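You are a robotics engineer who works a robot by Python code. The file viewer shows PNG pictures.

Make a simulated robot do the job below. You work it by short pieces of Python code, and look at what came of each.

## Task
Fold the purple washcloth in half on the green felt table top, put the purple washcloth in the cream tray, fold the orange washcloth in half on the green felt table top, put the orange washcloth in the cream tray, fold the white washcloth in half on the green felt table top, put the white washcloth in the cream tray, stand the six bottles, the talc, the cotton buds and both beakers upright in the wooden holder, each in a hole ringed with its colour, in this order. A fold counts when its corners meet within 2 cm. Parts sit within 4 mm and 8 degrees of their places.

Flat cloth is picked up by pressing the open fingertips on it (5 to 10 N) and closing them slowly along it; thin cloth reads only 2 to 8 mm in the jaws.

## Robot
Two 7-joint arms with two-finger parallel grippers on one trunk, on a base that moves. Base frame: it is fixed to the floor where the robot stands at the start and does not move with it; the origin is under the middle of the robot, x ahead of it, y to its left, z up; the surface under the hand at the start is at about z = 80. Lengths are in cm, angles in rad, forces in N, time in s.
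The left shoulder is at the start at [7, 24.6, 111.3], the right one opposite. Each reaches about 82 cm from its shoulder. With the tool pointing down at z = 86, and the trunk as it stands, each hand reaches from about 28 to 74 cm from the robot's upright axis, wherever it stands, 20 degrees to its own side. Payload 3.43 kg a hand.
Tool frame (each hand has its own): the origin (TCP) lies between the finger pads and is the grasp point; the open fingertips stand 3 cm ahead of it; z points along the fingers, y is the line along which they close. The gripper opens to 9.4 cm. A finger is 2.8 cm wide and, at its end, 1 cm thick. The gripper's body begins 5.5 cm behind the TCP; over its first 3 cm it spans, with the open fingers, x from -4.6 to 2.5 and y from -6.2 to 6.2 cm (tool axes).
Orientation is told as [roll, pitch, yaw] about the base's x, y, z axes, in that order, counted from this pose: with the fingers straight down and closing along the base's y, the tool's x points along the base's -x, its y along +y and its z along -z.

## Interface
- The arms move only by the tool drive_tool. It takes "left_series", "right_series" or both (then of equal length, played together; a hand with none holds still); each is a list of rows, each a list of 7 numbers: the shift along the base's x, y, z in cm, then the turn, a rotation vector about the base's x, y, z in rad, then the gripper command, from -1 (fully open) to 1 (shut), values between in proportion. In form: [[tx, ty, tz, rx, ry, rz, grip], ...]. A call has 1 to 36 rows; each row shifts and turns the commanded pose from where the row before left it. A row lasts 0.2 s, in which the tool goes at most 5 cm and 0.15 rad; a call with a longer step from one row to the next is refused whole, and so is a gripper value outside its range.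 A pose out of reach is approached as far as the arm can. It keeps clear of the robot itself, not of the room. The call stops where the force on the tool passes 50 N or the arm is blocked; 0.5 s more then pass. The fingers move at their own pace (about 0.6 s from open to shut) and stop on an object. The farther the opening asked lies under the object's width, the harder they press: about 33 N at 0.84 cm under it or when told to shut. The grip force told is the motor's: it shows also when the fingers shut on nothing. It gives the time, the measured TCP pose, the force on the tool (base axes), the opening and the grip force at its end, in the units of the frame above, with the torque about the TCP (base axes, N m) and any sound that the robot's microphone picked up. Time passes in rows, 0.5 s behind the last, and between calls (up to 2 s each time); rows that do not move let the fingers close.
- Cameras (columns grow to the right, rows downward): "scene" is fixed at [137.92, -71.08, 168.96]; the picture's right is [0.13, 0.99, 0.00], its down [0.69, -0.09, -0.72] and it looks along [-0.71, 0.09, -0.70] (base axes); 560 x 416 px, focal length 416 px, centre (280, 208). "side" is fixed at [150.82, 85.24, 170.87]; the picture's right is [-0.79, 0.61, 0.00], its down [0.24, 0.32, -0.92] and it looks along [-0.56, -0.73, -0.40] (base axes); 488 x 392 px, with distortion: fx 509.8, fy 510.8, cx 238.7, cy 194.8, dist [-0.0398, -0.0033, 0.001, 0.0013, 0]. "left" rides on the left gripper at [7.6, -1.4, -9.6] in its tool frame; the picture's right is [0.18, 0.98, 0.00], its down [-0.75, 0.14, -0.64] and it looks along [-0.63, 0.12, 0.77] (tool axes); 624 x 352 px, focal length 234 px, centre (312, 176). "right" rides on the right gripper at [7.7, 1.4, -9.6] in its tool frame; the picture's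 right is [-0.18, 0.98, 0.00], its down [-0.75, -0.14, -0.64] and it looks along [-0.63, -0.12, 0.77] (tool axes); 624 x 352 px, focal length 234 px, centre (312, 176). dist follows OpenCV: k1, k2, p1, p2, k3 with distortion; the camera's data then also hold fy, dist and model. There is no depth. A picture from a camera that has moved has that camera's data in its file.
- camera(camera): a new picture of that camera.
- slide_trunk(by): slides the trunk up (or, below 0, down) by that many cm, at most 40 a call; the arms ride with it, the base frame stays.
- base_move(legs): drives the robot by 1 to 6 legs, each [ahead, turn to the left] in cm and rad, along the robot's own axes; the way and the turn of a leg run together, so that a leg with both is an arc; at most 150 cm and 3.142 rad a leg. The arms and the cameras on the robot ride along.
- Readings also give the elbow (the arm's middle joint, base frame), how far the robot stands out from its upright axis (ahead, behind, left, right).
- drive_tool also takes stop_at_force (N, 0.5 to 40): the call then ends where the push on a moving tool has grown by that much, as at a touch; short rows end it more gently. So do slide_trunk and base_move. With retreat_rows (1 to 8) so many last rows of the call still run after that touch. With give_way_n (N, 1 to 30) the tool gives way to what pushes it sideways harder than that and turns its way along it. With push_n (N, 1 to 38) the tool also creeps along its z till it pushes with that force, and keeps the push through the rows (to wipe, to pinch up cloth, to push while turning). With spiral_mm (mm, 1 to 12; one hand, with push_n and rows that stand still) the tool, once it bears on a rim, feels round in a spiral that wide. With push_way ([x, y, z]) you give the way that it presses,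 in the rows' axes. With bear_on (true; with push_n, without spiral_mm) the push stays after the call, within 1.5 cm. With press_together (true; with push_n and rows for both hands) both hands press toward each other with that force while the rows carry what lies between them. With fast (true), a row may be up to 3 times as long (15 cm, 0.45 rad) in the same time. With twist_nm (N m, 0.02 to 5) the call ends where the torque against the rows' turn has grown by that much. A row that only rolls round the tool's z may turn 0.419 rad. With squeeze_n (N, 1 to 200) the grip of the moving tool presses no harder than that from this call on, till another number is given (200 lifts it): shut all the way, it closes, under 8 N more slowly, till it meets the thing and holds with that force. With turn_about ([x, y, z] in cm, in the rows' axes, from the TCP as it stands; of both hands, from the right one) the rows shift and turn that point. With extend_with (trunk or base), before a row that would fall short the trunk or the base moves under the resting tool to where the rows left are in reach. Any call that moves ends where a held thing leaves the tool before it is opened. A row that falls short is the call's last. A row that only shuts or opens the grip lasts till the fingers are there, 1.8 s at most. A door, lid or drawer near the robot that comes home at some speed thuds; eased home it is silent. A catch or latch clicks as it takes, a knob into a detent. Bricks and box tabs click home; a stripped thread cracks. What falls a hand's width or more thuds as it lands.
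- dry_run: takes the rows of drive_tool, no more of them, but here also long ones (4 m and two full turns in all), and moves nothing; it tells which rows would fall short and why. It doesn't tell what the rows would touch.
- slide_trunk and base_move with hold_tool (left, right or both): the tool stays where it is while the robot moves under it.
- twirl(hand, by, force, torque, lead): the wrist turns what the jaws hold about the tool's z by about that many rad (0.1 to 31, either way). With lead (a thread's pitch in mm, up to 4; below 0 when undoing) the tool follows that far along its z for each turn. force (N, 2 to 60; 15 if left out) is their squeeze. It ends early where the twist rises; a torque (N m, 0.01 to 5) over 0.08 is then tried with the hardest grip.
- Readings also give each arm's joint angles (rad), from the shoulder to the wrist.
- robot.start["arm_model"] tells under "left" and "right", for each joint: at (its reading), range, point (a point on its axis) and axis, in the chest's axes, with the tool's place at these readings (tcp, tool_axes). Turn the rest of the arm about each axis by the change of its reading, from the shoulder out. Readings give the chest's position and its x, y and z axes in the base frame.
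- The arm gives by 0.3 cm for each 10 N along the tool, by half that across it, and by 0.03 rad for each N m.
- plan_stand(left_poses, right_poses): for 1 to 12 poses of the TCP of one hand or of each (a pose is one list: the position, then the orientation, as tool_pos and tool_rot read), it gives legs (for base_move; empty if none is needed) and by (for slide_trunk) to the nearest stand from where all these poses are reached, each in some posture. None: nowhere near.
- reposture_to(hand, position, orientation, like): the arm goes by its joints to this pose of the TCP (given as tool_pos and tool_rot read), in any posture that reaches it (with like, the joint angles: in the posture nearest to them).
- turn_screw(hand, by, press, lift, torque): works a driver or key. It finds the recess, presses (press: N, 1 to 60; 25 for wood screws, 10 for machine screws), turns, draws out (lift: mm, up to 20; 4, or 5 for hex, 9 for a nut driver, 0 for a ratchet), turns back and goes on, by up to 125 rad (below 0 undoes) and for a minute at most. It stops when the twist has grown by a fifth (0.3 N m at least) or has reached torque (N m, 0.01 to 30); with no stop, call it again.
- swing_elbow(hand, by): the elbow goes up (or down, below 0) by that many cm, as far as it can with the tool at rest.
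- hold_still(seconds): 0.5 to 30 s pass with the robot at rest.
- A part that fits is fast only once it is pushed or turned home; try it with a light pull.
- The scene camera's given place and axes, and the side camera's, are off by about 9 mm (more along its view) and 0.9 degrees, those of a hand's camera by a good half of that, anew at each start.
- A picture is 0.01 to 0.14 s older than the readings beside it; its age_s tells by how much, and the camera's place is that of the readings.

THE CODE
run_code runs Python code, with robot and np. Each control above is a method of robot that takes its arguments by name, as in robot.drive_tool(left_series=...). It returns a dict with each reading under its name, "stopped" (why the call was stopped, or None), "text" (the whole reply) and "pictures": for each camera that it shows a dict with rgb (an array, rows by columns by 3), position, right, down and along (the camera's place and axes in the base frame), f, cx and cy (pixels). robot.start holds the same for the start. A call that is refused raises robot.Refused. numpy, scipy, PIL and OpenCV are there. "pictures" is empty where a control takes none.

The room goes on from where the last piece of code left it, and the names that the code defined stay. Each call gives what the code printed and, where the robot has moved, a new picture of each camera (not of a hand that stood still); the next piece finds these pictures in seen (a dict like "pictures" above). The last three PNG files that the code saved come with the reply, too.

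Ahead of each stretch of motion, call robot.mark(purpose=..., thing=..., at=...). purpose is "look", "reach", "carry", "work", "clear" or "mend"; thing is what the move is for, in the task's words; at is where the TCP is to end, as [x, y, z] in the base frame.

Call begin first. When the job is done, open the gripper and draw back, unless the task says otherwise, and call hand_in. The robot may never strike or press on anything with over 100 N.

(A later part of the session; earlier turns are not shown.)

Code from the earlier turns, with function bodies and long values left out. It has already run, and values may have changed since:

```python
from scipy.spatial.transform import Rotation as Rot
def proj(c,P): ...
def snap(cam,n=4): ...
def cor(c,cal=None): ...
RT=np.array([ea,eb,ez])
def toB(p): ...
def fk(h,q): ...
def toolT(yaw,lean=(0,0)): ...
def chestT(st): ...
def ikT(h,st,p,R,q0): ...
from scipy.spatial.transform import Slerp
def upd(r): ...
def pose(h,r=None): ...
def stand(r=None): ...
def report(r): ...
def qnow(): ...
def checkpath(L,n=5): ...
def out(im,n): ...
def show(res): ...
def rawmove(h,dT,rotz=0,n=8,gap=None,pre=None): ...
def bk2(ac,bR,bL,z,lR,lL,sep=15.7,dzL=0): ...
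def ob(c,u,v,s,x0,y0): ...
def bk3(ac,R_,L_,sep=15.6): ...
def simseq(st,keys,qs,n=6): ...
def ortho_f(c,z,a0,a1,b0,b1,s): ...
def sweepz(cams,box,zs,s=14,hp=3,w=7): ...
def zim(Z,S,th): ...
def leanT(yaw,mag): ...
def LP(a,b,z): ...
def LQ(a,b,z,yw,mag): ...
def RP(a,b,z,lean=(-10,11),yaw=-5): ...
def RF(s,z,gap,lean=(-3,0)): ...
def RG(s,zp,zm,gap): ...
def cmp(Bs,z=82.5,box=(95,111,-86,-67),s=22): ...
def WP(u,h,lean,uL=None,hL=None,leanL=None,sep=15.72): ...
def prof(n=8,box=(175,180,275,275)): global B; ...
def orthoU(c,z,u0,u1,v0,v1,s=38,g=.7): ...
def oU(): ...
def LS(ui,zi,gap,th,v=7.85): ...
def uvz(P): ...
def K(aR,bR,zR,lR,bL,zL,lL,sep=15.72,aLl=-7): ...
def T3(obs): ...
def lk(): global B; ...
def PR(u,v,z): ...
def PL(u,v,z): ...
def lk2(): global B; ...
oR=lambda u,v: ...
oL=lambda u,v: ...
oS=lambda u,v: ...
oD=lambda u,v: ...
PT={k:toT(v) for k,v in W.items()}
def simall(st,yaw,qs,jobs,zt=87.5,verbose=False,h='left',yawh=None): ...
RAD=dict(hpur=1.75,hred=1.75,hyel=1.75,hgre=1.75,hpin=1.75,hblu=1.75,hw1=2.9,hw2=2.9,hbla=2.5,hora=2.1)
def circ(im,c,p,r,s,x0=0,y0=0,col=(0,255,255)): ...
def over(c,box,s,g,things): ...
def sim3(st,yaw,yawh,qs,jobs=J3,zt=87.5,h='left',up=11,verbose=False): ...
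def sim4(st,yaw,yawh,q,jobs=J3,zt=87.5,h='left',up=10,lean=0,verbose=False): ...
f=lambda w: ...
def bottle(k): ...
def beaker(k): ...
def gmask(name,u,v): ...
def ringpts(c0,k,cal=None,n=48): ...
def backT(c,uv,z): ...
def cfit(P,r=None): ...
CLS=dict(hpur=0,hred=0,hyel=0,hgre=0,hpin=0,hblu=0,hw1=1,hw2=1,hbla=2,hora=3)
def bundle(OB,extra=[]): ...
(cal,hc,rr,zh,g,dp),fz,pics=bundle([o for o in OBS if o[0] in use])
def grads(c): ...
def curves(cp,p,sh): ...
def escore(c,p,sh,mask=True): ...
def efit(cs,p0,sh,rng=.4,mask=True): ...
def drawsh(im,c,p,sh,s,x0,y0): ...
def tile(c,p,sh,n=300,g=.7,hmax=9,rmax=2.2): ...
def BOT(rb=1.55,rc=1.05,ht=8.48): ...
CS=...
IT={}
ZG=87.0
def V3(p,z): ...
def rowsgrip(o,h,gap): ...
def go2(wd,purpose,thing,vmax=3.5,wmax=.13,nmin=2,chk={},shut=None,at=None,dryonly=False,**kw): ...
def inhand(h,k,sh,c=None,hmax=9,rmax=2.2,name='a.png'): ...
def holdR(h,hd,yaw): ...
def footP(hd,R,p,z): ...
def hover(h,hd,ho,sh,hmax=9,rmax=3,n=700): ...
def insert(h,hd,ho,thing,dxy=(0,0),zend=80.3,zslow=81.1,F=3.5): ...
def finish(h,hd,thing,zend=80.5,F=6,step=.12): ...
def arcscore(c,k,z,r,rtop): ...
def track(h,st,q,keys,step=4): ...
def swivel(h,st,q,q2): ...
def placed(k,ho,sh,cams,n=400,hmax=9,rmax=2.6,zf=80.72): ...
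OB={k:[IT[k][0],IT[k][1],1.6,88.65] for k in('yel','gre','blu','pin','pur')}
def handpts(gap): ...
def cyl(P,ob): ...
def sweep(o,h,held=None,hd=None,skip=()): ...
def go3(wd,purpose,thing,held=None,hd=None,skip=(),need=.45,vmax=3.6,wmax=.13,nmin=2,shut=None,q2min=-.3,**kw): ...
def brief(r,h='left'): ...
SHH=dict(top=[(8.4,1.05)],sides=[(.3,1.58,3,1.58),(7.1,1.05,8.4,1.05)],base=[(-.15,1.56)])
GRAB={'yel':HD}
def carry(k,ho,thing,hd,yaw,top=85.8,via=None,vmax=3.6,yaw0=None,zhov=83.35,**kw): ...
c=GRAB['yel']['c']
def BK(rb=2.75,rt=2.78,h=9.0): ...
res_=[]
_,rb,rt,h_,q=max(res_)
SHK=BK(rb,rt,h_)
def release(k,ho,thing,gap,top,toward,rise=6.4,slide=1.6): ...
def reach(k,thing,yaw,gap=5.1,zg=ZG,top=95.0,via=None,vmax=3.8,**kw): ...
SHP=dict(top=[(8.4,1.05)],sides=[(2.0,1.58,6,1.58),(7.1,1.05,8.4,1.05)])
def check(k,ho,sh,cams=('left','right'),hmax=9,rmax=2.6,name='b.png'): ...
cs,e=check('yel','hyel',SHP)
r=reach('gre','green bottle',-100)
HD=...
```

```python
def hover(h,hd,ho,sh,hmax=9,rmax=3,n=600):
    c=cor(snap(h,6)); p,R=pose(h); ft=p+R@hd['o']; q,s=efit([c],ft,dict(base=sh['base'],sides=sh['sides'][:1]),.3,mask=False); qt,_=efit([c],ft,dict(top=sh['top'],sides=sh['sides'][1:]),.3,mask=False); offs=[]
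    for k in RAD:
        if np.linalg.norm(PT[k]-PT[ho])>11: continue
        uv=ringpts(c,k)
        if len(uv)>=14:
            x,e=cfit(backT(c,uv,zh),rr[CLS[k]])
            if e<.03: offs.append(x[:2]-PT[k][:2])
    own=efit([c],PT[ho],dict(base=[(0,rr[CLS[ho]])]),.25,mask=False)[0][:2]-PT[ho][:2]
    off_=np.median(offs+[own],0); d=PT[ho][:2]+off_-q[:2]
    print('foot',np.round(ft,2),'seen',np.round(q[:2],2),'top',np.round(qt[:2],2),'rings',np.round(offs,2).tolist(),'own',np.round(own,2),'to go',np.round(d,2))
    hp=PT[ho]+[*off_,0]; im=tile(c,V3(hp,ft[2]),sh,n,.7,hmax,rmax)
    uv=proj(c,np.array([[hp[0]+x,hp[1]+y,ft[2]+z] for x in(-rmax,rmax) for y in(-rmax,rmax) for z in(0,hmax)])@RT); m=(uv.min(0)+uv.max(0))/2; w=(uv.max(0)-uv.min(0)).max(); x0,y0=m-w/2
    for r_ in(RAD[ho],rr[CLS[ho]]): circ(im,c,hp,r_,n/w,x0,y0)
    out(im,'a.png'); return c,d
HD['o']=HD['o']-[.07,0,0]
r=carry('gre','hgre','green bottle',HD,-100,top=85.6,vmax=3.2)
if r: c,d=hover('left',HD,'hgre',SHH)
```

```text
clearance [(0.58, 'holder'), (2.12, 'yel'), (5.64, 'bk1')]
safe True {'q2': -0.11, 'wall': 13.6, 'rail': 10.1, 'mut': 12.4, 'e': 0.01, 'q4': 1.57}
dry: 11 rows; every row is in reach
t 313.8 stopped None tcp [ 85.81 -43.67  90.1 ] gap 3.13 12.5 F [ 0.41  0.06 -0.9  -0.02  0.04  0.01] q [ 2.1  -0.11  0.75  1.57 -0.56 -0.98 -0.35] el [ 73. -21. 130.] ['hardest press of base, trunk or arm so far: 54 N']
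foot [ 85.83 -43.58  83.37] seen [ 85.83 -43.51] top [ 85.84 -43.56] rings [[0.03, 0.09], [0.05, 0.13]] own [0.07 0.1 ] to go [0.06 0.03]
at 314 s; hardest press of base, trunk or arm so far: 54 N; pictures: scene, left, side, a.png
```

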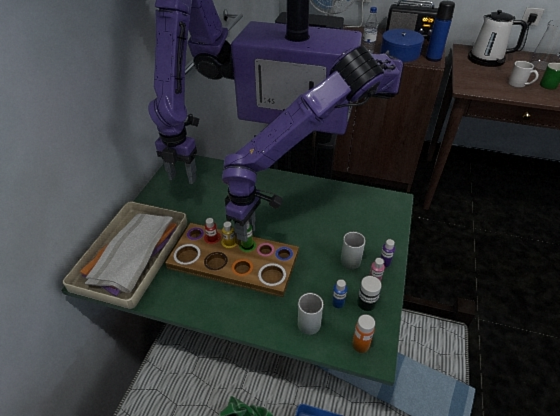

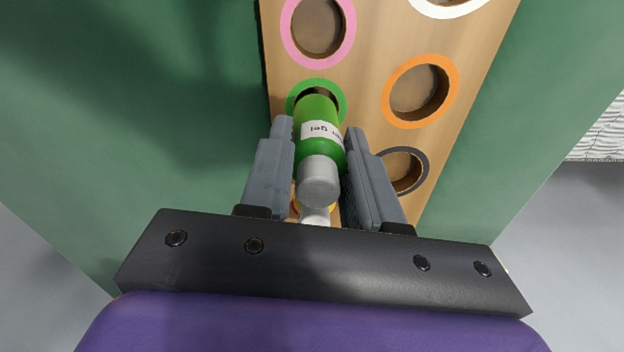

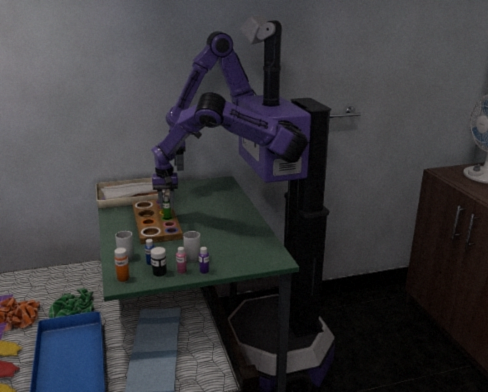

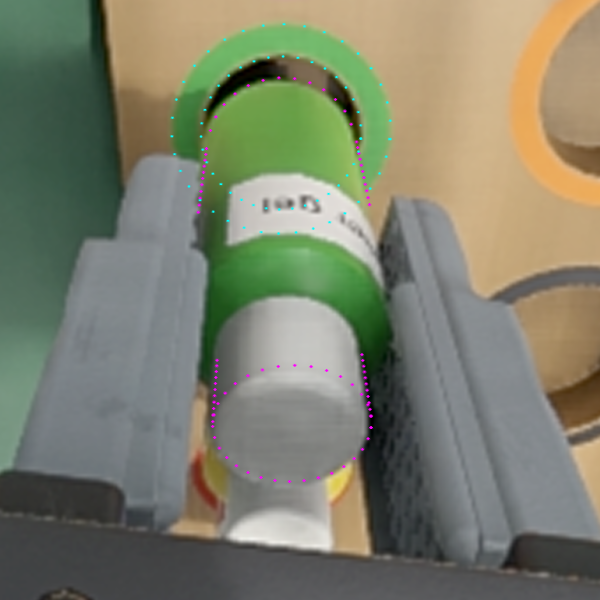

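```python
def seat(k,ho,thing,hd,d,sh,gap,top,nxt,**kw):
    r=insert('left',hd,ho,thing,dxy=tuple(d),zend=80.75,zslow=81.35,F=4); p,R=pose('left'); z=(p+R@hd['o'])[2]
    if z>81.15: print('NOT DOWN'); return False
    if not release(k,ho,thing,gap,top,nxt,**kw): return False
    cs,e=check(k,ho,sh,hmax=top-80.5,rmax=max(2.6,OB[k][2]+1)); return e<.35
if seat('gre','hgre','green bottle',HD,d,SHP,5.1,89.45,IT['pin']):
    r=reach('pin','pink bottle',-55)
    if r: HD=GRAB['pin']=inhand('left','pin',SHH)
```

```text
t 316.6 stopped: stopped in row 10 (left hand): the force on the tool changed by as much as was asked; the commanded pose now lies on the row's line, as far along as the tool got foot [ 85.91 -43.55  81.02] dF [-0.74 -0.3   1.4   0.08 -0.09 -0.01] gap 3.13 11.9 []
clearance [(2.19, 'holder'), (2.19, 'yel'), (5.65, 'red')]
safe True {'q2': -0.14, 'wall': 13.6, 'rail': 10.0, 'mut': 12.2, 'e': 0.01, 'q4': 1.54}
dry: 6 rows; every row is in reach
t 318.6 stopped None tcp [ 86.12 -42.05  94.12] gap 5.13 0.0 F [ 0.11 -0.28 -0.2   0.05  0.02 -0.03] q [ 2.19 -0.04  0.77  1.62 -0.5  -1.04 -0.38] el [ 71. -19. 133.] ['hardest press of base, trunk or arm so far: 54 N']
gre stands off its hole by [0.05 0.13] 0.38
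clearance [(0.9, 'pin'), (1.3, 'bla'), (1.33, 'bk1')]
safe True {'q2': -0.04, 'wall': 13.5, 'rail': 10.0, 'mut': 14.1, 'e': 0.01, 'q4': 1.62}
dry: 16 rows; every row is in reach
t 323.5 stopped None tcp [86.59 -7.8  86.97] gap 3.13 11.8 F [-2.15 -0.55 -0.7   0.   -0.27 -0.03] q [ 2.31  0.58  0.15  1.85 -0.73 -0.73 -0.33] el [ 66.  -0. 132.] ['hardest press of base, trunk or arm so far: 54 N']
pin at [86.6  -7.73] planned [86.57 -7.86] foot in tool [0.08 0.08 6.75] foot-fit [-0.01  0.  ] top-fit [0.01 0.  ]
at 324 s; hardest press of base, trunk or arm so far: 54 N; pictures: scene, left, side, b.png, a.png
```

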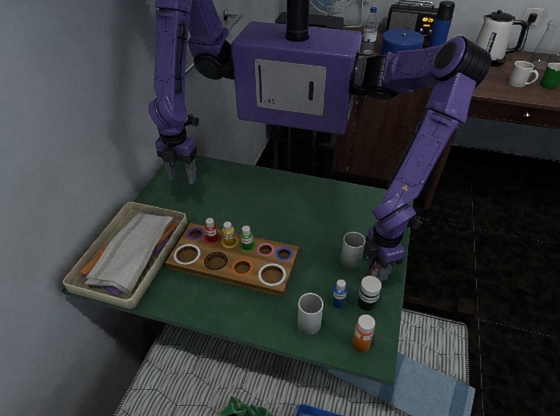

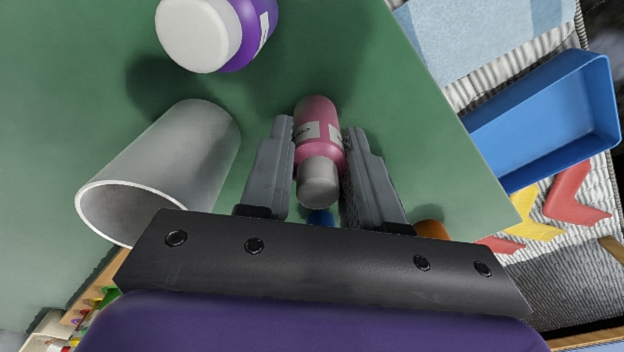

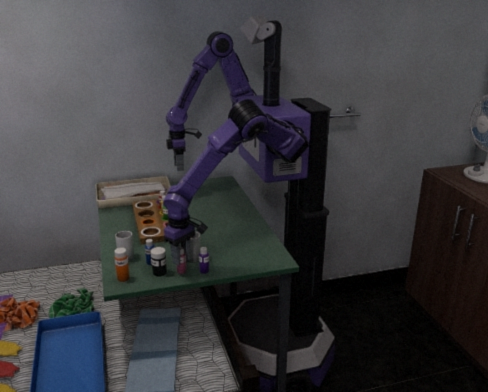

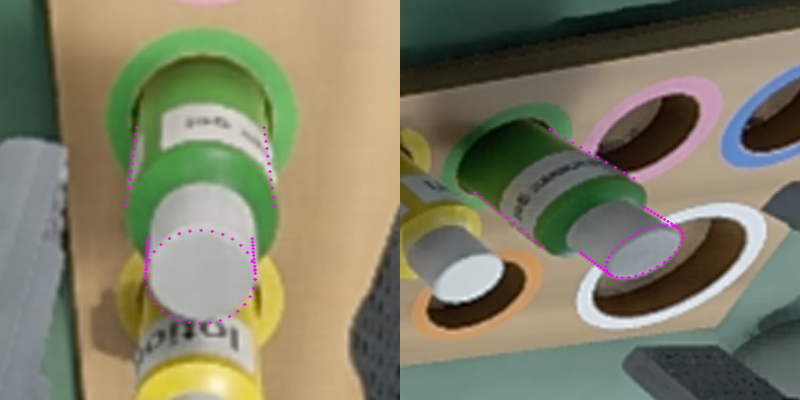

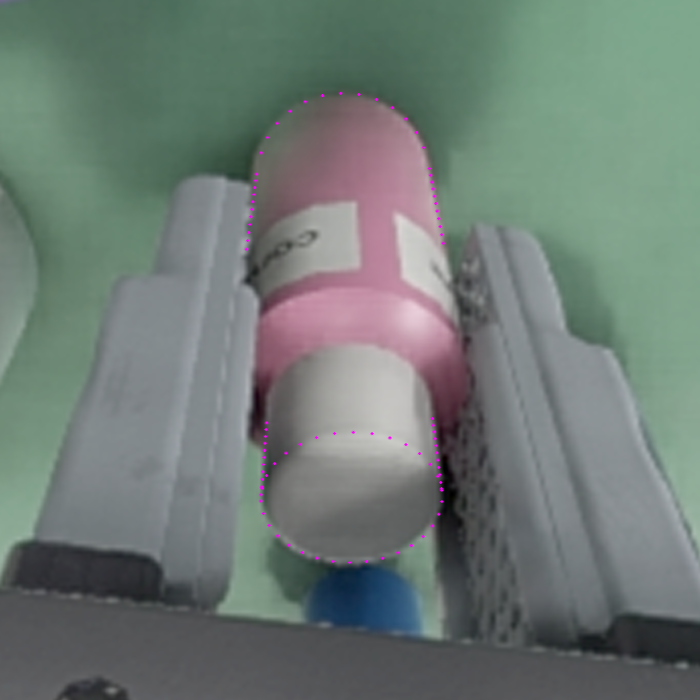

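```python
c=GRAB['pin']['c']; SHT=BOT(1.57,1.05,8.4); SHT['base']=[(-.15,1.56)]
q,s=efit([c],IT['pur'],SHT,.3); print('purple',np.round(q,2),np.round(IT['pur'],2),s); IT['pur']=(q+IT['pur'])/2
q,s=efit([c,CS['Bw8','left'],CS['Bw4','left']],IT['bk1'],SHK,.4); print('bk1',np.round(q,2),s,efit([c],q,SHK,.3)[0]); IT['bk1']=q; OB['bk1'][:2]=q[:2]
HD['o']=HD['o']-[.07,.04,0]
r=carry('pin','hpin','pink bottle',HD,-95,top=86.5,via=[(88.6,-15.5),(88.0,-26)],vmax=3.4)
if r: c,d=hover('left',HD,'hpin',SHH)
```

```text
purple [79.33 -5.85 80.22] [79.44 -5.89 80.22] 0.45019100243727467
bk1 [ 81.49 -14.94  80.22] 0.3441419433500506 [ 81.502 -14.926  80.22 ]
clearance [(0.58, 'holder'), (0.97, 'bk1'), (1.56, 'bla')]
safe True {'q2': 0.01, 'wall': 13.6, 'rail': 10.0, 'mut': 17.4, 'e': 0.0, 'q4': 1.7}
dry: 18 rows; every row is in reach
t 327.5 stopped None tcp [ 85.92 -38.26  90.15] gap 3.13 12.3 F [-0.02 -0.22 -0.4   0.04  0.02  0.  ] q [ 2.16  0.    0.68  1.7  -0.6  -0.9  -0.35] el [ 72. -17. 132.] ['hardest press of base, trunk or arm so far: 54 N']
foot [ 85.95 -38.28  83.4 ] seen [ 85.92 -38.18] top [ 85.95 -38.22] rings [[0.01, 0.13], [0.04, 0.13]] own [-0.02  0.16] to go [-0.03  0.04]
at 328 s; hardest press of base, trunk or arm so far: 54 N; pictures: scene, left, side, a.png
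```

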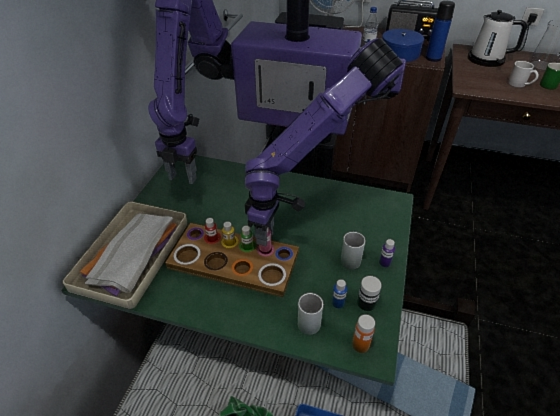

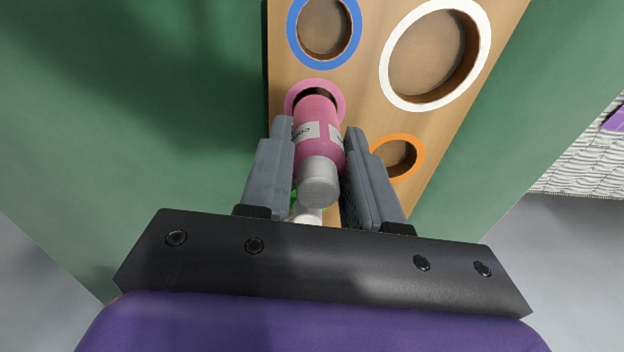

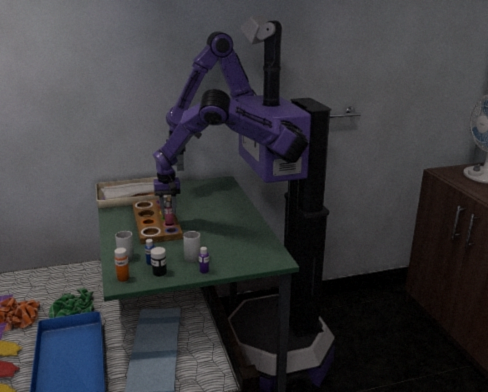

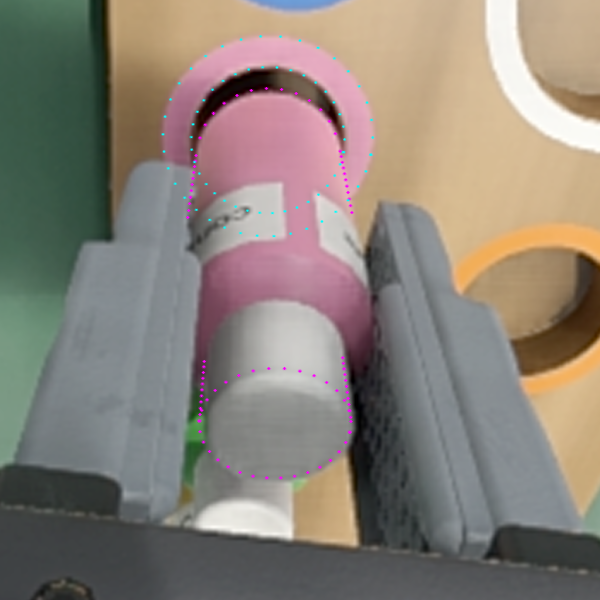

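```python
if seat('pin','hpin','pink bottle',HD,d,SHP,5.1,89.45,IT['blu']):
    r=reach('blu','blue bottle',-92)
    if r: HD=GRAB['blu']=inhand('left','blu',SHH)
```

```text
t 330.2 stopped: stopped in row 10 (left hand): the force on the tool changed by as much as was asked; the commanded pose now lies on the row's line, as far along as the tool got foot [ 85.91 -38.25  81.02] dF [-0.37  0.39  0.9  -0.05 -0.07  0.  ] gap 3.13 12.3 []
clearance [(2.21, 'holder'), (2.33, 'gre'), (5.91, 'yel')]
safe True {'q2': -0.02, 'wall': 13.6, 'rail': 10.0, 'mut': 17.3, 'e': 0.01, 'q4': 1.68}
dry: 6 rows; every row is in reach
t 332.1 stopped None tcp [ 86.01 -36.63  94.16] gap 5.13 0.1 F [-0.07 -0.35 -0.7   0.04 -0.01 -0.02] q [ 2.26  0.08  0.69  1.76 -0.54 -0.97 -0.38] el [ 71. -15. 134.] ['hardest press of base, trunk or arm so far: 54 N']
pin stands off its hole by [0.02 0.08] 0.338
clearance [(0.92, 'blu'), (1.97, 'pin'), (2.55, 'bk2')]
safe True {'q2': 0.08, 'wall': 13.6, 'rail': 10.0, 'mut': 19.3, 'e': 0.0, 'q4': 1.47}
dry: 13 rows; every row is in reach
t 336.3 stopped None tcp [ 95.79 -15.87  86.96] gap 3.13 12.9 F [-0.96 -0.28  0.1   0.   -0.12 -0.02] q [ 2.01  0.44  0.51  1.47 -0.66 -1.01 -0.8 ] el [ 72.  -5. 126.] ['hardest press of base, trunk or arm so far: 54 N']
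blu at [ 95.81 -15.82] planned [ 95.77 -15.9 ] foot in tool [0.01 0.04 6.74] foot-fit [-0.01 -0.05] top-fit [0.   0.01]
at 336 s; hardest press of base, trunk or arm so far: 54 N; pictures: scene, left, side, b.png, a.png
```

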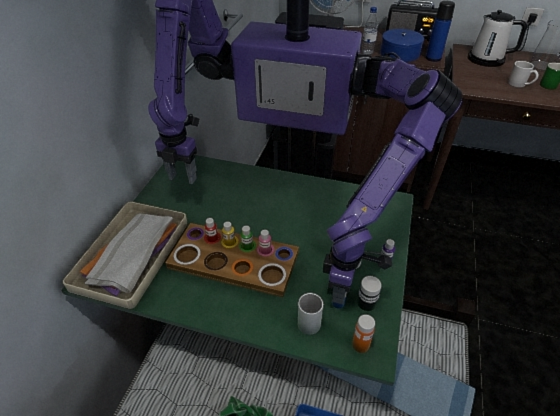

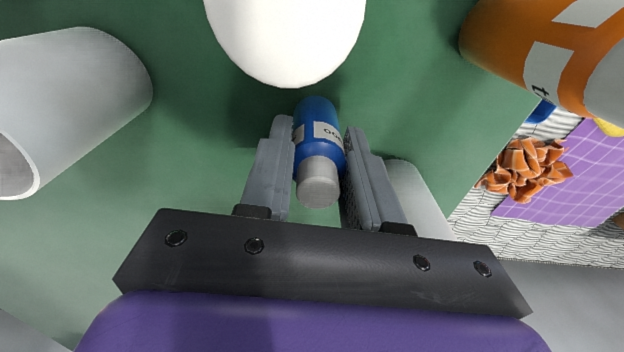

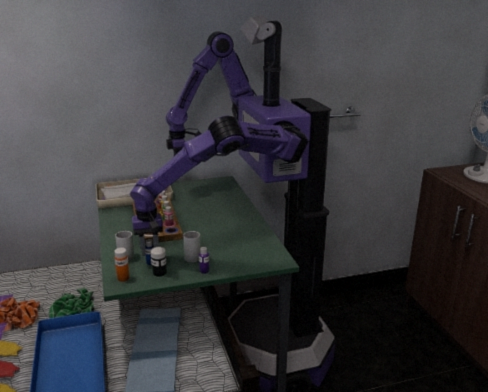

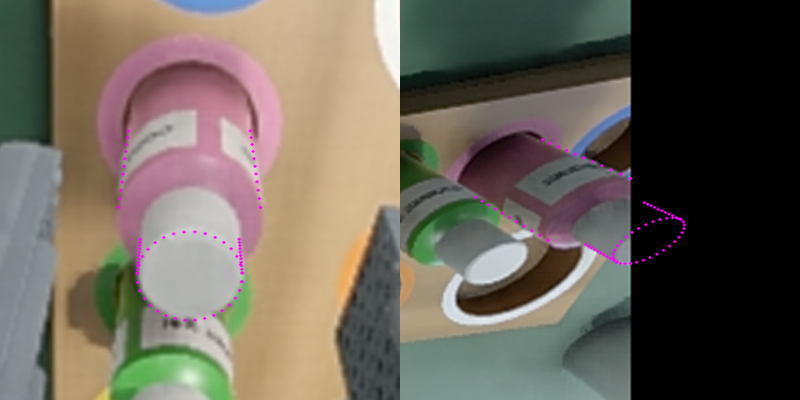

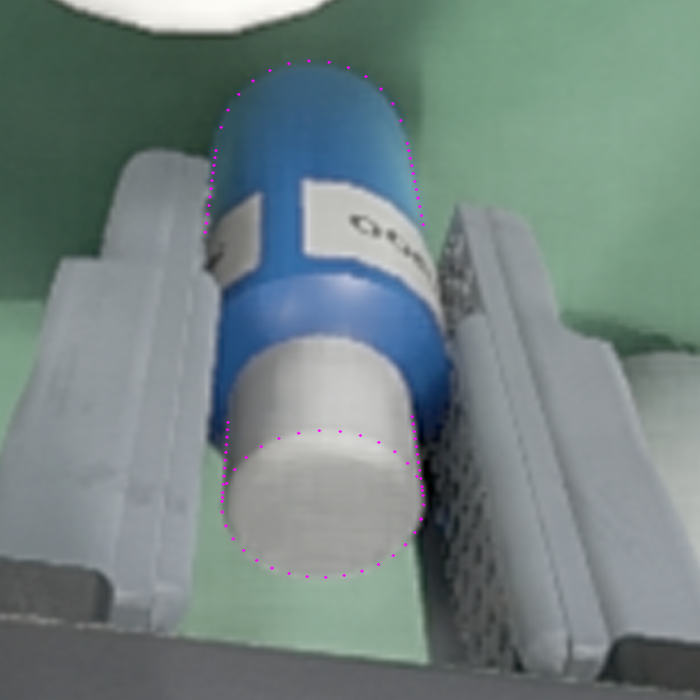

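```python
HD['o']=HD['o']-[.1,.02,0]
r=carry('blu','hblu','blue bottle',HD,-92,top=85.6,vmax=3.2)
if r: c,d=hover('left',HD,'hblu',SHH)
```

```text
clearance [(0.58, 'holder'), (2.11, 'pin'), (3.0, 'bla')]
safe True {'q2': 0.12, 'wall': 13.6, 'rail': 10.0, 'mut': 22.2, 'e': 0.0, 'q4': 1.47}
dry: 11 rows; every row is in reach
t 338.9 stopped None tcp [ 85.84 -33.02  90.13] gap 3.13 12.1 F [ 0.13 -0.05 -1.    0.    0.    0.  ] q [ 2.22  0.11  0.6   1.81 -0.63 -0.85 -0.38] el [ 71. -14. 133.] ['hardest press of base, trunk or arm so far: 54 N']
foot [ 85.82 -33.07  83.39] seen [ 85.82 -32.97] top [ 85.86 -32.97] rings [] own [0.03 0.11] to go [0.08 0.1 ]
at 339 s; hardest press of base, trunk or arm so far: 54 N; pictures: scene, left, side, a.png
```

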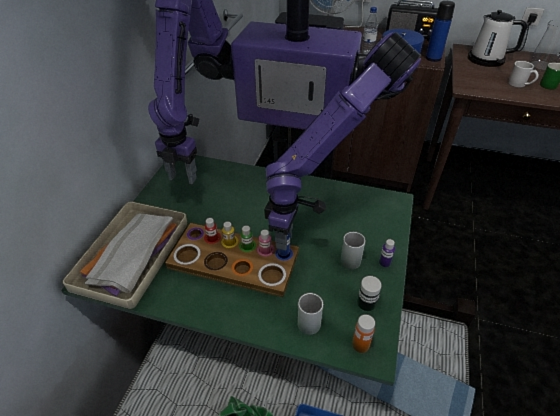

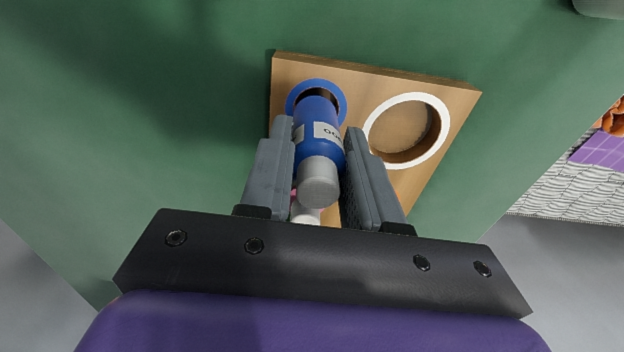

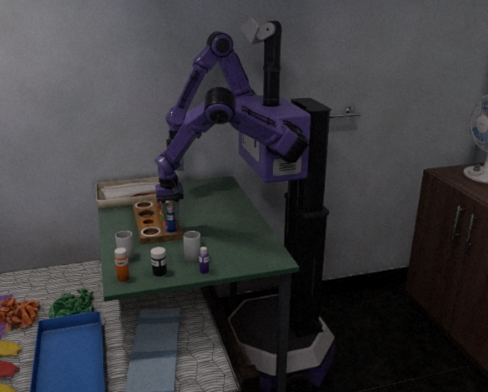

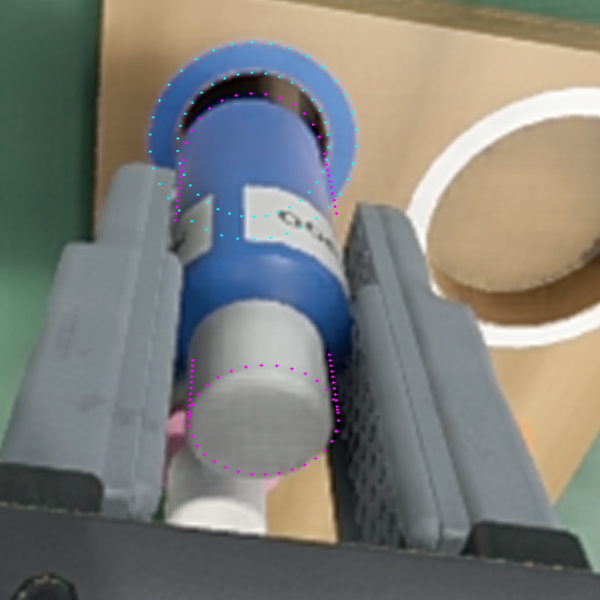

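```python
ok=seat('blu','hblu','blue bottle',HD,d*.8,SHP,5.1,89.45,IT['pur'])
def tr2(st,q,keys,nm):
    Q=[q]
    for k0,k1 in zip(keys[:-1],keys[1:]):
        n=max(2,int(np.linalg.norm(k1[0]-k0[0])/3.5)); sl=Slerp([0,1],Rot.from_matrix([k0[1],k1[1]]))
        for t in np.linspace(0,1,n+1)[1:]: q,e,pts=ikT('left',st,k0[0]*(1-t)+k1[0]*t,sl(t).as_matrix(),q); Q.append(q)
    Q=np.array(Q); print('   %-5s q %s q1<%.2f q2 %.2f..%.2f q4<%.2f dq %.2f e %.2f el %s'%(nm,np.round(q,2),Q[:,0].max(),Q[:,1].min(),Q[:,1].max(),Q[:,3].max(),np.abs(np.diff(Q,axis=0)).max(),e,np.round(pts[3]))); return q
def at(st,q):
    c_,Rc_=chestT(st); P,Rr,_,_=fk('left',q); return Rc_@P+c_,Rc_@Rr
stB=stand()
for yw in(-40,-70):
    print('yaw',yw); q=tr2(stB,qnow()['left'],[pose('left'),(V3(IT['pur'],95),toolT(yw)),(V3(IT['pur'],87),toolT(yw))],'pur')
    q1=tr2(stB,q,[at(stB,q),(V3(IT['pur'],98),toolT(yw)),(np.array([84,-20,99.]),toolT(-75))],'lift')
    for hd in(-10,-13):
        st_=(*stB[:2],hd,stB[3]); q=q1; print(' hd',hd,np.round(at(st_,q)[0],1))
        for k,y in(('hpur',-100),('ora',-100),('hora',-95),('bla',-70),('hbla',-95),('bk1',-60),('hw2',-90),('bk2',-100),('hw1',-100)):
            a0=at(st_,q); P_=IT[k] if k in IT else PT[k]; q=tr2(st_,q,[a0,(V3(a0[0],98),a0[1]),(V3(P_,98),toolT(y)),(V3(P_,88),toolT(y))],k)
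```

```text
t 341.4 stopped: stopped in row 10 (left hand): the force on the tool changed by as much as was asked; the commanded pose now lies on the row's line, as far along as the tool got foot [ 85.97 -32.95  81.03] dF [-0.52 -0.32  1.6   0.04 -0.02  0.  ] gap 3.13 12.5 []
clearance [(2.2, 'holder'), (2.42, 'pin'), (5.86, 'gre')]
safe True {'q2': 0.09, 'wall': 13.6, 'rail': 10.1, 'mut': 22.3, 'e': 0.01, 'q4': 1.78}
dry: 6 rows; every row is in reach
t 343.0 stopped None tcp [ 85.96 -31.32  94.14] gap 5.13 0.1 F [ 0.08 -0.19 -0.1   0.03  0.02 -0.02] q [ 2.31  0.2   0.61  1.86 -0.59 -0.94 -0.4 ] el [ 70. -12. 135.] ['hardest press of base, trunk or arm so far: 54 N']
blu stands off its hole by [0.06 0.13] 0.36
yaw -40
   pur   q [ 2.49  0.54 -0.08  2.11 -0.81 -0.52 -0.1 ] q1<2.78 q2 0.20..0.57 q4<2.18 dq 0.15 e 0.00 el [ 64.  -1. 135.]
   lift  q [ 2.59  0.46  0.39  2.06 -0.55 -0.99 -0.32] q1<2.88 q2 0.46..0.58 q4<2.18 dq 0.14 e 0.00 el [ 63.  -4. 139.]
 hd -10 [ 87.2 -28.8  99. ]
   hpur  q [ 1.95 -0.34  0.71  1.2  -0.4  -1.08 -0.23] q1<2.59 q2 -0.34..0.46 q4<2.06 dq 0.16 e 0.00 el [ 75. -34. 125.]
   ora   q [ 1.92  0.72  0.51  1.13 -0.56 -1.2  -1.18] q1<2.28 q2 -0.34..0.75 q4<1.63 dq 0.13 e 0.01 el [ 76.  -4. 123.]
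   hora  q [ 2.04  0.09  0.59  1.5  -0.56 -0.95 -0.39] q1<2.27 q2 0.09..0.75 q4<1.60 dq 0.13 e 0.00 el [ 78. -22. 128.]
   bla   q [ 2.37  0.83  0.11  1.76 -0.79 -0.91 -0.5 ] q1<2.68 q2 0.09..0.83 q4<1.86 dq 0.16 e 0.01 el [ 71.   0. 130.]
   hbla  q [ 1.94 -0.08  0.66  1.27 -0.48 -1.07 -0.32] q1<2.68 q2 -0.08..0.83 q4<1.86 dq 0.16 e 0.00 el [ 78. -27. 126.]
   bk1   q [ 2.54  0.29 -0.19  2.27 -0.43 -0.3  -0.62] q1<2.92 q2 -0.08..0.61 q4<2.33 dq 0.49 e 0.00 el [ 71. -13. 139.]
   hw2   q [ 2.21  0.08  0.3   1.68 -0.31 -0.73 -0.67] q1<2.92 q2 0.08..0.30 q4<2.33 dq 0.20 e 0.00 el [ 76. -21. 133.]
   bk2   q [ 2.04  0.37  0.3   1.29 -0.33 -0.99 -1.09] q1<2.45 q2 0.08..0.39 q4<1.73 dq 0.12 e 0.00 el [ 78. -13. 127.]
   hw1   q [ 1.82 -0.37  0.57  0.85 -0.21 -1.23 -0.43] q1<2.27 q2 -0.37..0.39 q4<1.42 dq 0.14 e 0.01 el [ 75. -34. 122.]
 hd -13 [ 87.8 -31.3  99. ]
   hpur  q [ 1.98 -0.28  0.69  1.27 -0.41 -1.04 -0.21] q1<2.59 q2 -0.28..0.46 q4<2.06 dq 0.14 e 0.00 el [ 76. -34. 126.]
   ora   q [ 1.99  0.8   0.45  1.2  -0.59 -1.17 -1.17] q1<2.34 q2 -0.28..0.82 q4<1.70 dq 0.13 e 0.01 el [ 77.  -4. 124.]
   hora  q [ 2.08  0.15  0.55  1.57 -0.58 -0.91 -0.37] q1<2.33 q2 0.15..0.83 q4<1.66 dq 0.13 e 0.00 el [ 79. -22. 129.]
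   bla   q [ 2.47  0.9   0.01  1.8  -0.84 -0.91 -0.49] q1<2.79 q2 0.15..0.90 q4<1.91 dq 0.18 e 0.01 el [ 71.   0. 130.]
   hbla  q [ 1.97 -0.02  0.64  1.34 -0.5  -1.03 -0.3 ] q1<2.79 q2 -0.02..0.90 q4<1.91 dq 0.18 e 0.00 el [ 79. -27. 127.]
   bk1   q [ 2.77  2.09  0.17  2.31 -1.35 -2.13  0.47] q1<2.85 q2 -0.02..2.09 q4<2.37 dq 0.84 e 0.01 el [ 56.   7. 103.]
   hw2   q [ 1.97  0.59  0.75  1.74 -0.97 -1.13 -0.12] q1<2.78 q2 0.59..2.09 q4<2.38 dq 0.51 e 0.00 el [ 79. -10. 125.]
   bk2   q [ 1.85  0.77  0.81  1.37 -0.87 -1.27 -0.73] q1<2.18 q2 0.59..0.81 q4<1.79 dq 0.14 e 0.00 el [ 78.  -5. 122.]
   hw1   q [ 1.72 -0.14  0.92  0.97 -0.65 -1.33 -0.21] q1<2.06 q2 -0.14..0.81 q4<1.49 dq 0.13 e 0.01 el [ 79. -31. 120.]
yaw -70
   pur   q [ 2.5   0.7  -0.02  2.11 -1.   -0.67 -0.44] q1<2.79 q2 0.20..0.72 q4<2.18 dq 0.15 e 0.00 el [ 62.   3. 133.]
   lift  q [ 2.59  0.45  0.38  2.06 -0.54 -0.98 -0.33] q1<2.89 q2 0.45..0.72 q4<2.18 dq 0.14 e 0.00 el [ 63.  -4. 139.]
 hd -10 [ 87.2 -28.8  99. ]
   hpur  q [ 1.95 -0.34  0.7   1.2  -0.39 -1.08 -0.23] q1<2.59 q2 -0.34..0.45 q4<2.06 dq 0.16 e 0.00 el [ 74. -34. 125.]
   ora   q [ 1.93  0.71  0.51  1.13 -0.55 -1.19 -1.19] q1<2.28 q2 -0.34..0.74 q4<1.63 dq 0.13 e 0.01 el [ 76.  -4. 123.]
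   hora  q [ 2.05  0.09  0.58  1.5  -0.55 -0.95 -0.4 ] q1<2.27 q2 0.09..0.74 q4<1.60 dq 0.13 e 0.00 el [ 78. -22. 129.]
   bla   q [ 2.37  0.82  0.1   1.76 -0.78 -0.9  -0.51] q1<2.68 q2 0.09..0.82 q4<1.86 dq 0.16 e 0.01 el [ 71.  -0. 130.]
   hbla  q [ 1.94 -0.09  0.65  1.27 -0.47 -1.06 -0.33] q1<2.68 q2 -0.09..0.82 q4<1.86 dq 0.16 e 0.00 el [ 78. -27. 126.]
   bk1   q [ 2.54  0.26 -0.19  2.27 -0.35 -0.29 -0.7 ] q1<2.91 q2 -0.09..0.60 q4<2.33 dq 0.54 e 0.00 el [ 71. -13. 139.]
   hw2   q [ 2.22  0.04  0.27  1.68 -0.24 -0.71 -0.72] q1<2.92 q2 0.04..0.27 q4<2.33 dq 0.20 e 0.00 el [ 76. -22. 133.]
   bk2   q [ 2.05  0.34  0.26  1.29 -0.27 -0.97 -1.12] q1<2.46 q2 0.04..0.36 q4<1.73 dq 0.12 e 0.00 el [ 78. -14. 128.]
   hw1   q [ 1.81 -0.37  0.58  0.85 -0.22 -1.24 -0.43] q1<2.28 q2 -0.37..0.36 q4<1.42 dq 0.15 e 0.01 el [ 75. -34. 121.]
 hd -13 [ 87.8 -31.3  99. ]
   hpur  q [ 1.99 -0.29  0.68  1.27 -0.41 -1.03 -0.22] q1<2.59 q2 -0.29..0.45 q4<2.06 dq 0.14 e 0.00 el [ 75. -34. 126.]
   ora   q [ 1.99  0.8   0.44  1.2  -0.58 -1.16 -1.18] q1<2.34 q2 -0.29..0.82 q4<1.70 dq 0.13 e 0.01 el [ 77.  -4. 124.]
   hora  q [ 2.08  0.14  0.54  1.57 -0.57 -0.91 -0.38] q1<2.33 q2 0.14..0.82 q4<1.66 dq 0.13 e 0.00 el [ 79. -22. 129.]
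   bla   q [ 2.47  0.89  0.01  1.8  -0.83 -0.9  -0.49] q1<2.79 q2 0.14..0.89 q4<1.91 dq 0.17 e 0.01 el [ 71.   0. 130.]
   hbla  q [ 1.98 -0.02  0.63  1.34 -0.5  -1.03 -0.3 ] q1<2.79 q2 -0.02..0.89 q4<1.91 dq 0.17 e 0.00 el [ 79. -27. 127.]
   bk1   q [ 2.77  2.09  0.17  2.31 -1.35 -2.13  0.47] q1<2.85 q2 -0.02..2.09 q4<2.37 dq 0.85 e 0.01 el [ 56.   7. 103.]
   hw2   q [ 1.97  0.59  0.75  1.74 -0.97 -1.13 -0.12] q1<2.78 q2 0.59..2.09 q4<2.38 dq 0.51 e 0.00 el [ 79. -10. 125.]
   bk2   q [ 1.85  0.77  0.81  1.37 -0.87 -1.27 -0.73] q1<2.18 q2 0.59..0.81 q4<1.79 dq 0.14 e 0.00 el [ 78.  -5. 122.]
   hw1   q [ 1.72 -0.14  0.92  0.97 -0.65 -1.33 -0.21] q1<2.06 q2 -0.14..0.81 q4<1.49 dq 0.13 e 0.01 el [ 79. -31. 120.]
at 343 s; hardest press of base, trunk or arm so far: 54 N; pictures: scene, left, side, b.png
```

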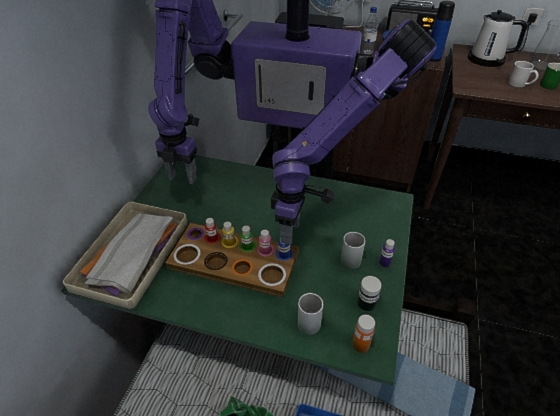

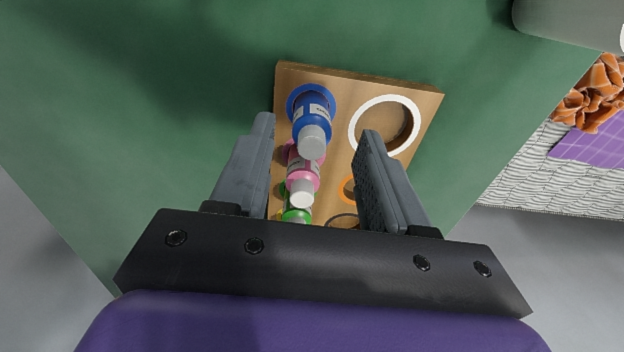

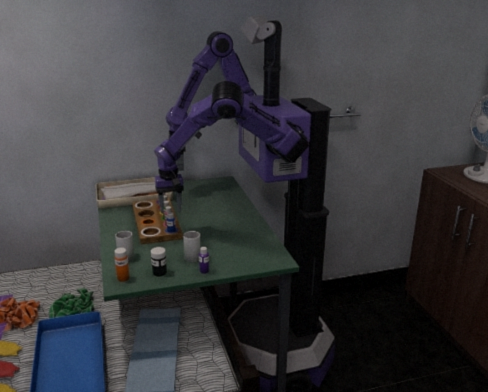

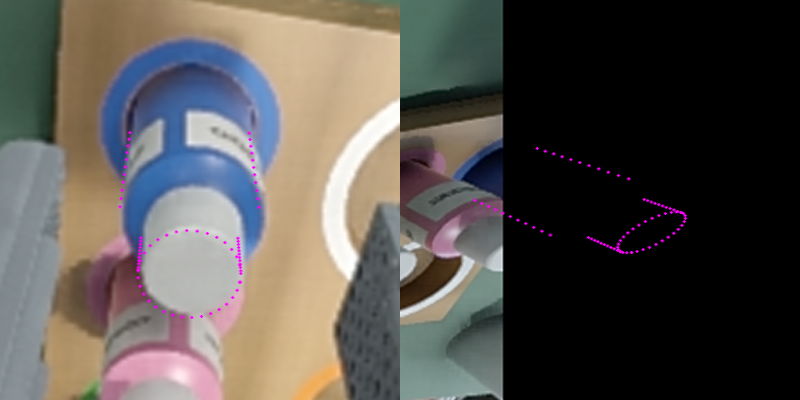

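```python
OB['pur'][:2]=IT['pur'][:2]
r=reach('pur','purple bottle',-60,top=95.2)
if r: HD=GRAB['pur']=inhand('left','pur',SHH)
```

```text
clearance [(0.93, 'pur'), (1.95, 'blu'), (2.88, 'bk1')]
safe True {'q2': 0.19, 'wall': 13.6, 'rail': 10.1, 'mut': 24.2, 'e': 0.01, 'q4': 1.86}
dry: 14 rows; every row is in reach
t 347.4 stopped None tcp [79.4  -5.8  87.04] gap 3.13 13.1 F [-1.73 -0.27 -0.6  -0.02 -0.21 -0.03] q [ 2.5   0.64 -0.05  2.11 -0.94 -0.61 -0.33] el [ 63.   1. 134.] ['hardest press of base, trunk or arm so far: 54 N']
pur at [79.45 -5.79] planned [79.38 -5.87] foot in tool [-0.02  0.04  6.82] foot-fit [ 0.06 -0.06] top-fit [-0.01  0.  ]
at 347 s; hardest press of base, trunk or arm so far: 54 N; pictures: scene, left, side, a.png
```

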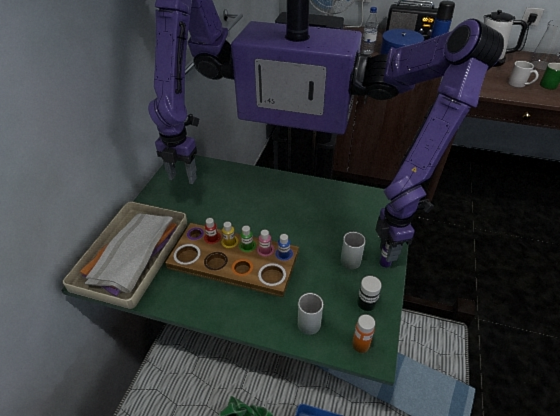

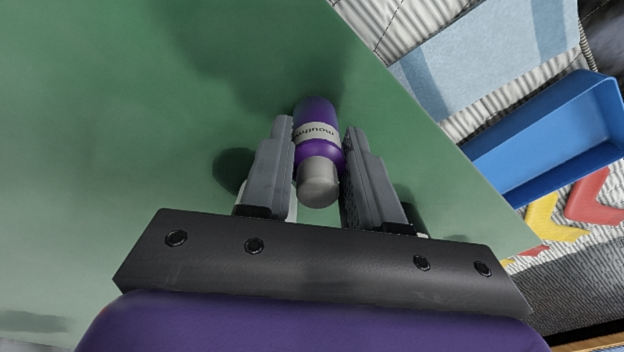

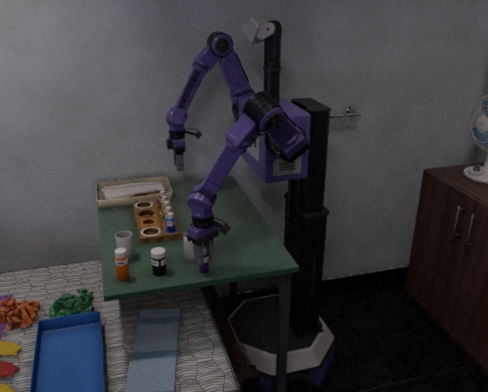

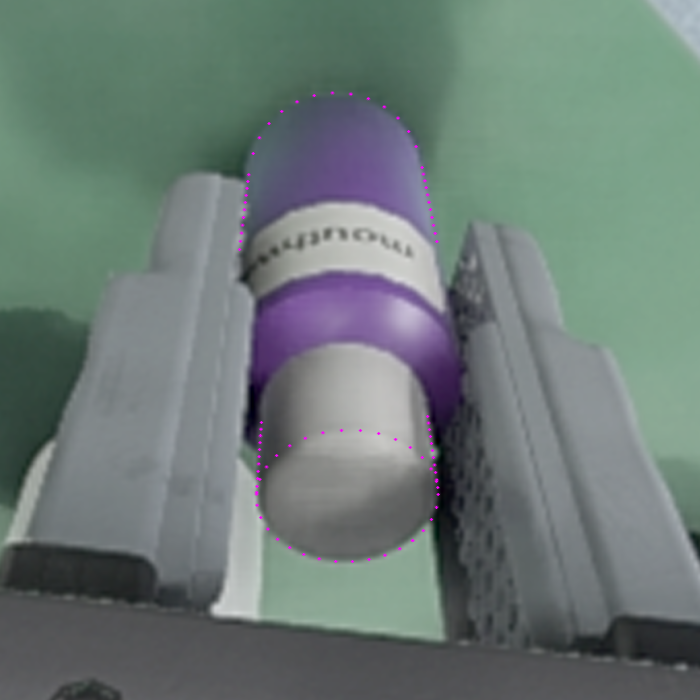

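```python
HD['o']=HD['o']-[.07,.03,0]
p,R=pose('left'); f0=p+R@HD['o']; Ra=holdR('left',HD,-62); Rb=holdR('left',HD,-75)
wd={'left':[(.25,footP(HD,R,f0,85.2),R,0),(.5,footP(HD,Ra,f0+[.3,-1.2,0],90.6),Ra,0),(.68,footP(HD,holdR('left',HD,-66),f0+[1.5,-6,0],92.3),holdR('left',HD,-66),0),(1,footP(HD,Rb,(83.5,-22),92.4),Rb,0)]}
r=go3(wd,'carry','purple bottle',held='pur',hd=HD,vmax=3.4)
if r:
    L=[[0.0,float(np.radians(-13))]]
    if checkpath(L)>4:
        robot.mark(purpose='carry',thing='purple bottle',at=toB(np.array([86.6,-32.2,99.2])).tolist())
        r=upd(robot.base_move(legs=L)); report(r)
        p,R=pose('left'); f0=p+R@HD['o']; hp=PT['hpur']; Rb=holdR('left',HD,-100); sl=Slerp([0,1],Rot.from_matrix([R,Rb])); Rs=lambda s:sl(s).as_matrix()
        wd={'left':[(.3,footP(HD,Rs(.55),(86.2,-47),92.4),Rs(.55),0),(.52,footP(HD,Rb,(85.9,-57.6),91.9),Rb,0),(.66,footP(HD,Rb,hp+[0,-.05,0],89.6),Rb,0),(.82,footP(HD,Rb,hp,86.3),Rb,0),(1,footP(HD,Rb,hp,83.35),Rb,0)]}
        r=go3(wd,'carry','purple bottle',held='pur',hd=HD,vmax=3.4,q2min=-.34)
        if r: c,d=hover('left',HD,'hpur',SHH)
```

```text
clearance [(2.55, 'bk1'), (6.08, 'bla'), (8.49, 'blu')]
safe True {'q2': 0.4, 'wall': 13.6, 'rail': 10.1, 'mut': 32.8, 'e': 0.01, 'q4': 2.07}
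dry: 12 rows; every row is in reach
t 349.3 stopped stopped in row 7 (left hand): the held thing left the tool; the commanded pose is now the measured one tcp [80.   -8.3  98.07] gap 1.13 0.1 F [-1.43  0.06 -1.1  -0.09 -0.21 -0.02] q [ 2.84  0.63 -0.01  2.19 -0.65 -0.94 -0.39] el [ 56.   1. 139.] ['hardest press of base, trunk or arm so far: 54 N']
[ 40.2 -41.   -1.5 117.5] 9.4sh | [ 40.2 -41.   -4.1 117.5] 9.0sh | [ 40.2 -41.   -6.7 117.5] 8.6sh | [ 40.2 -41.   -9.3 117.5] 7.9body | [ 40.2 -41.  -11.9 117.5] 6.6body | 
t 351.1 stopped: None stand [ 40.2 -41.  -11.9 117.5]
  left tcp [ 86.341 -18.113  98.1  ] tip [ 86.347 -18.112  95.1  ] gap 0.0 F [-1.283  0.233 -0.9  ] M [-0.084 -0.164 -0.01 ] el [ 65.3  -3.6 138.9] q [ 2.84   0.634 -0.007  2.187 -0.646 -0.941 -0.387] {'wall': '60.4sh', 'rail': '54.7sh'}
  right tcp [ 70.554 -73.12   97.48 ] tip [ 70.554 -73.12   94.48 ] gap 5.22 F [ 0.096 -0.501  0.4  ] M [ 0.078  0.021 -0.05 ] el [ 52.5 -69.  144.5] q [ 2.864  0.007 -0.016  2.368  0.143 -0.574  0.152] {'wall': '6.6body', 'rail': '8.1sh'}
  > hardest press of base, trunk or arm so far: 54 N / stops so far: 1
clearance [(0.58, 'holder'), (2.03, 'red'), (2.22, 'blu')]
safe True {'q2': -0.29, 'wall': 6.6, 'rail': 8.1, 'mut': 9.3, 'e': 0.01, 'q4': 1.28}
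Traceback (most recent call last):
  File "code177", line 12, in <module>
    r=go3(wd,'carry','purple bottle',held='pur',hd=HD,vmax=3.4,q2min=-.34)
  File "code165", line 33, in go3
    if 'every row' not in dry(o): return None
                          ~~~^^^
  File "code9", line 42, in dry
    t=robot.dry_run(**{h+'_series':o[h][0].tolist() for h in o})['text']; print('dry:',len(next(iter(o.values()))[0]),'rows;',t); return t
      ~~~~~~~~~~~~~^^^^^^^^^^^^^^^^^^^^^^^^^^^^^^^^^^^^^^^^^^^^^
Refused: the rows must be a list of 1 to 36 entries
at 351 s; hardest press of base, trunk or arm so far: 54 N; pictures: scene, right, left, side
```

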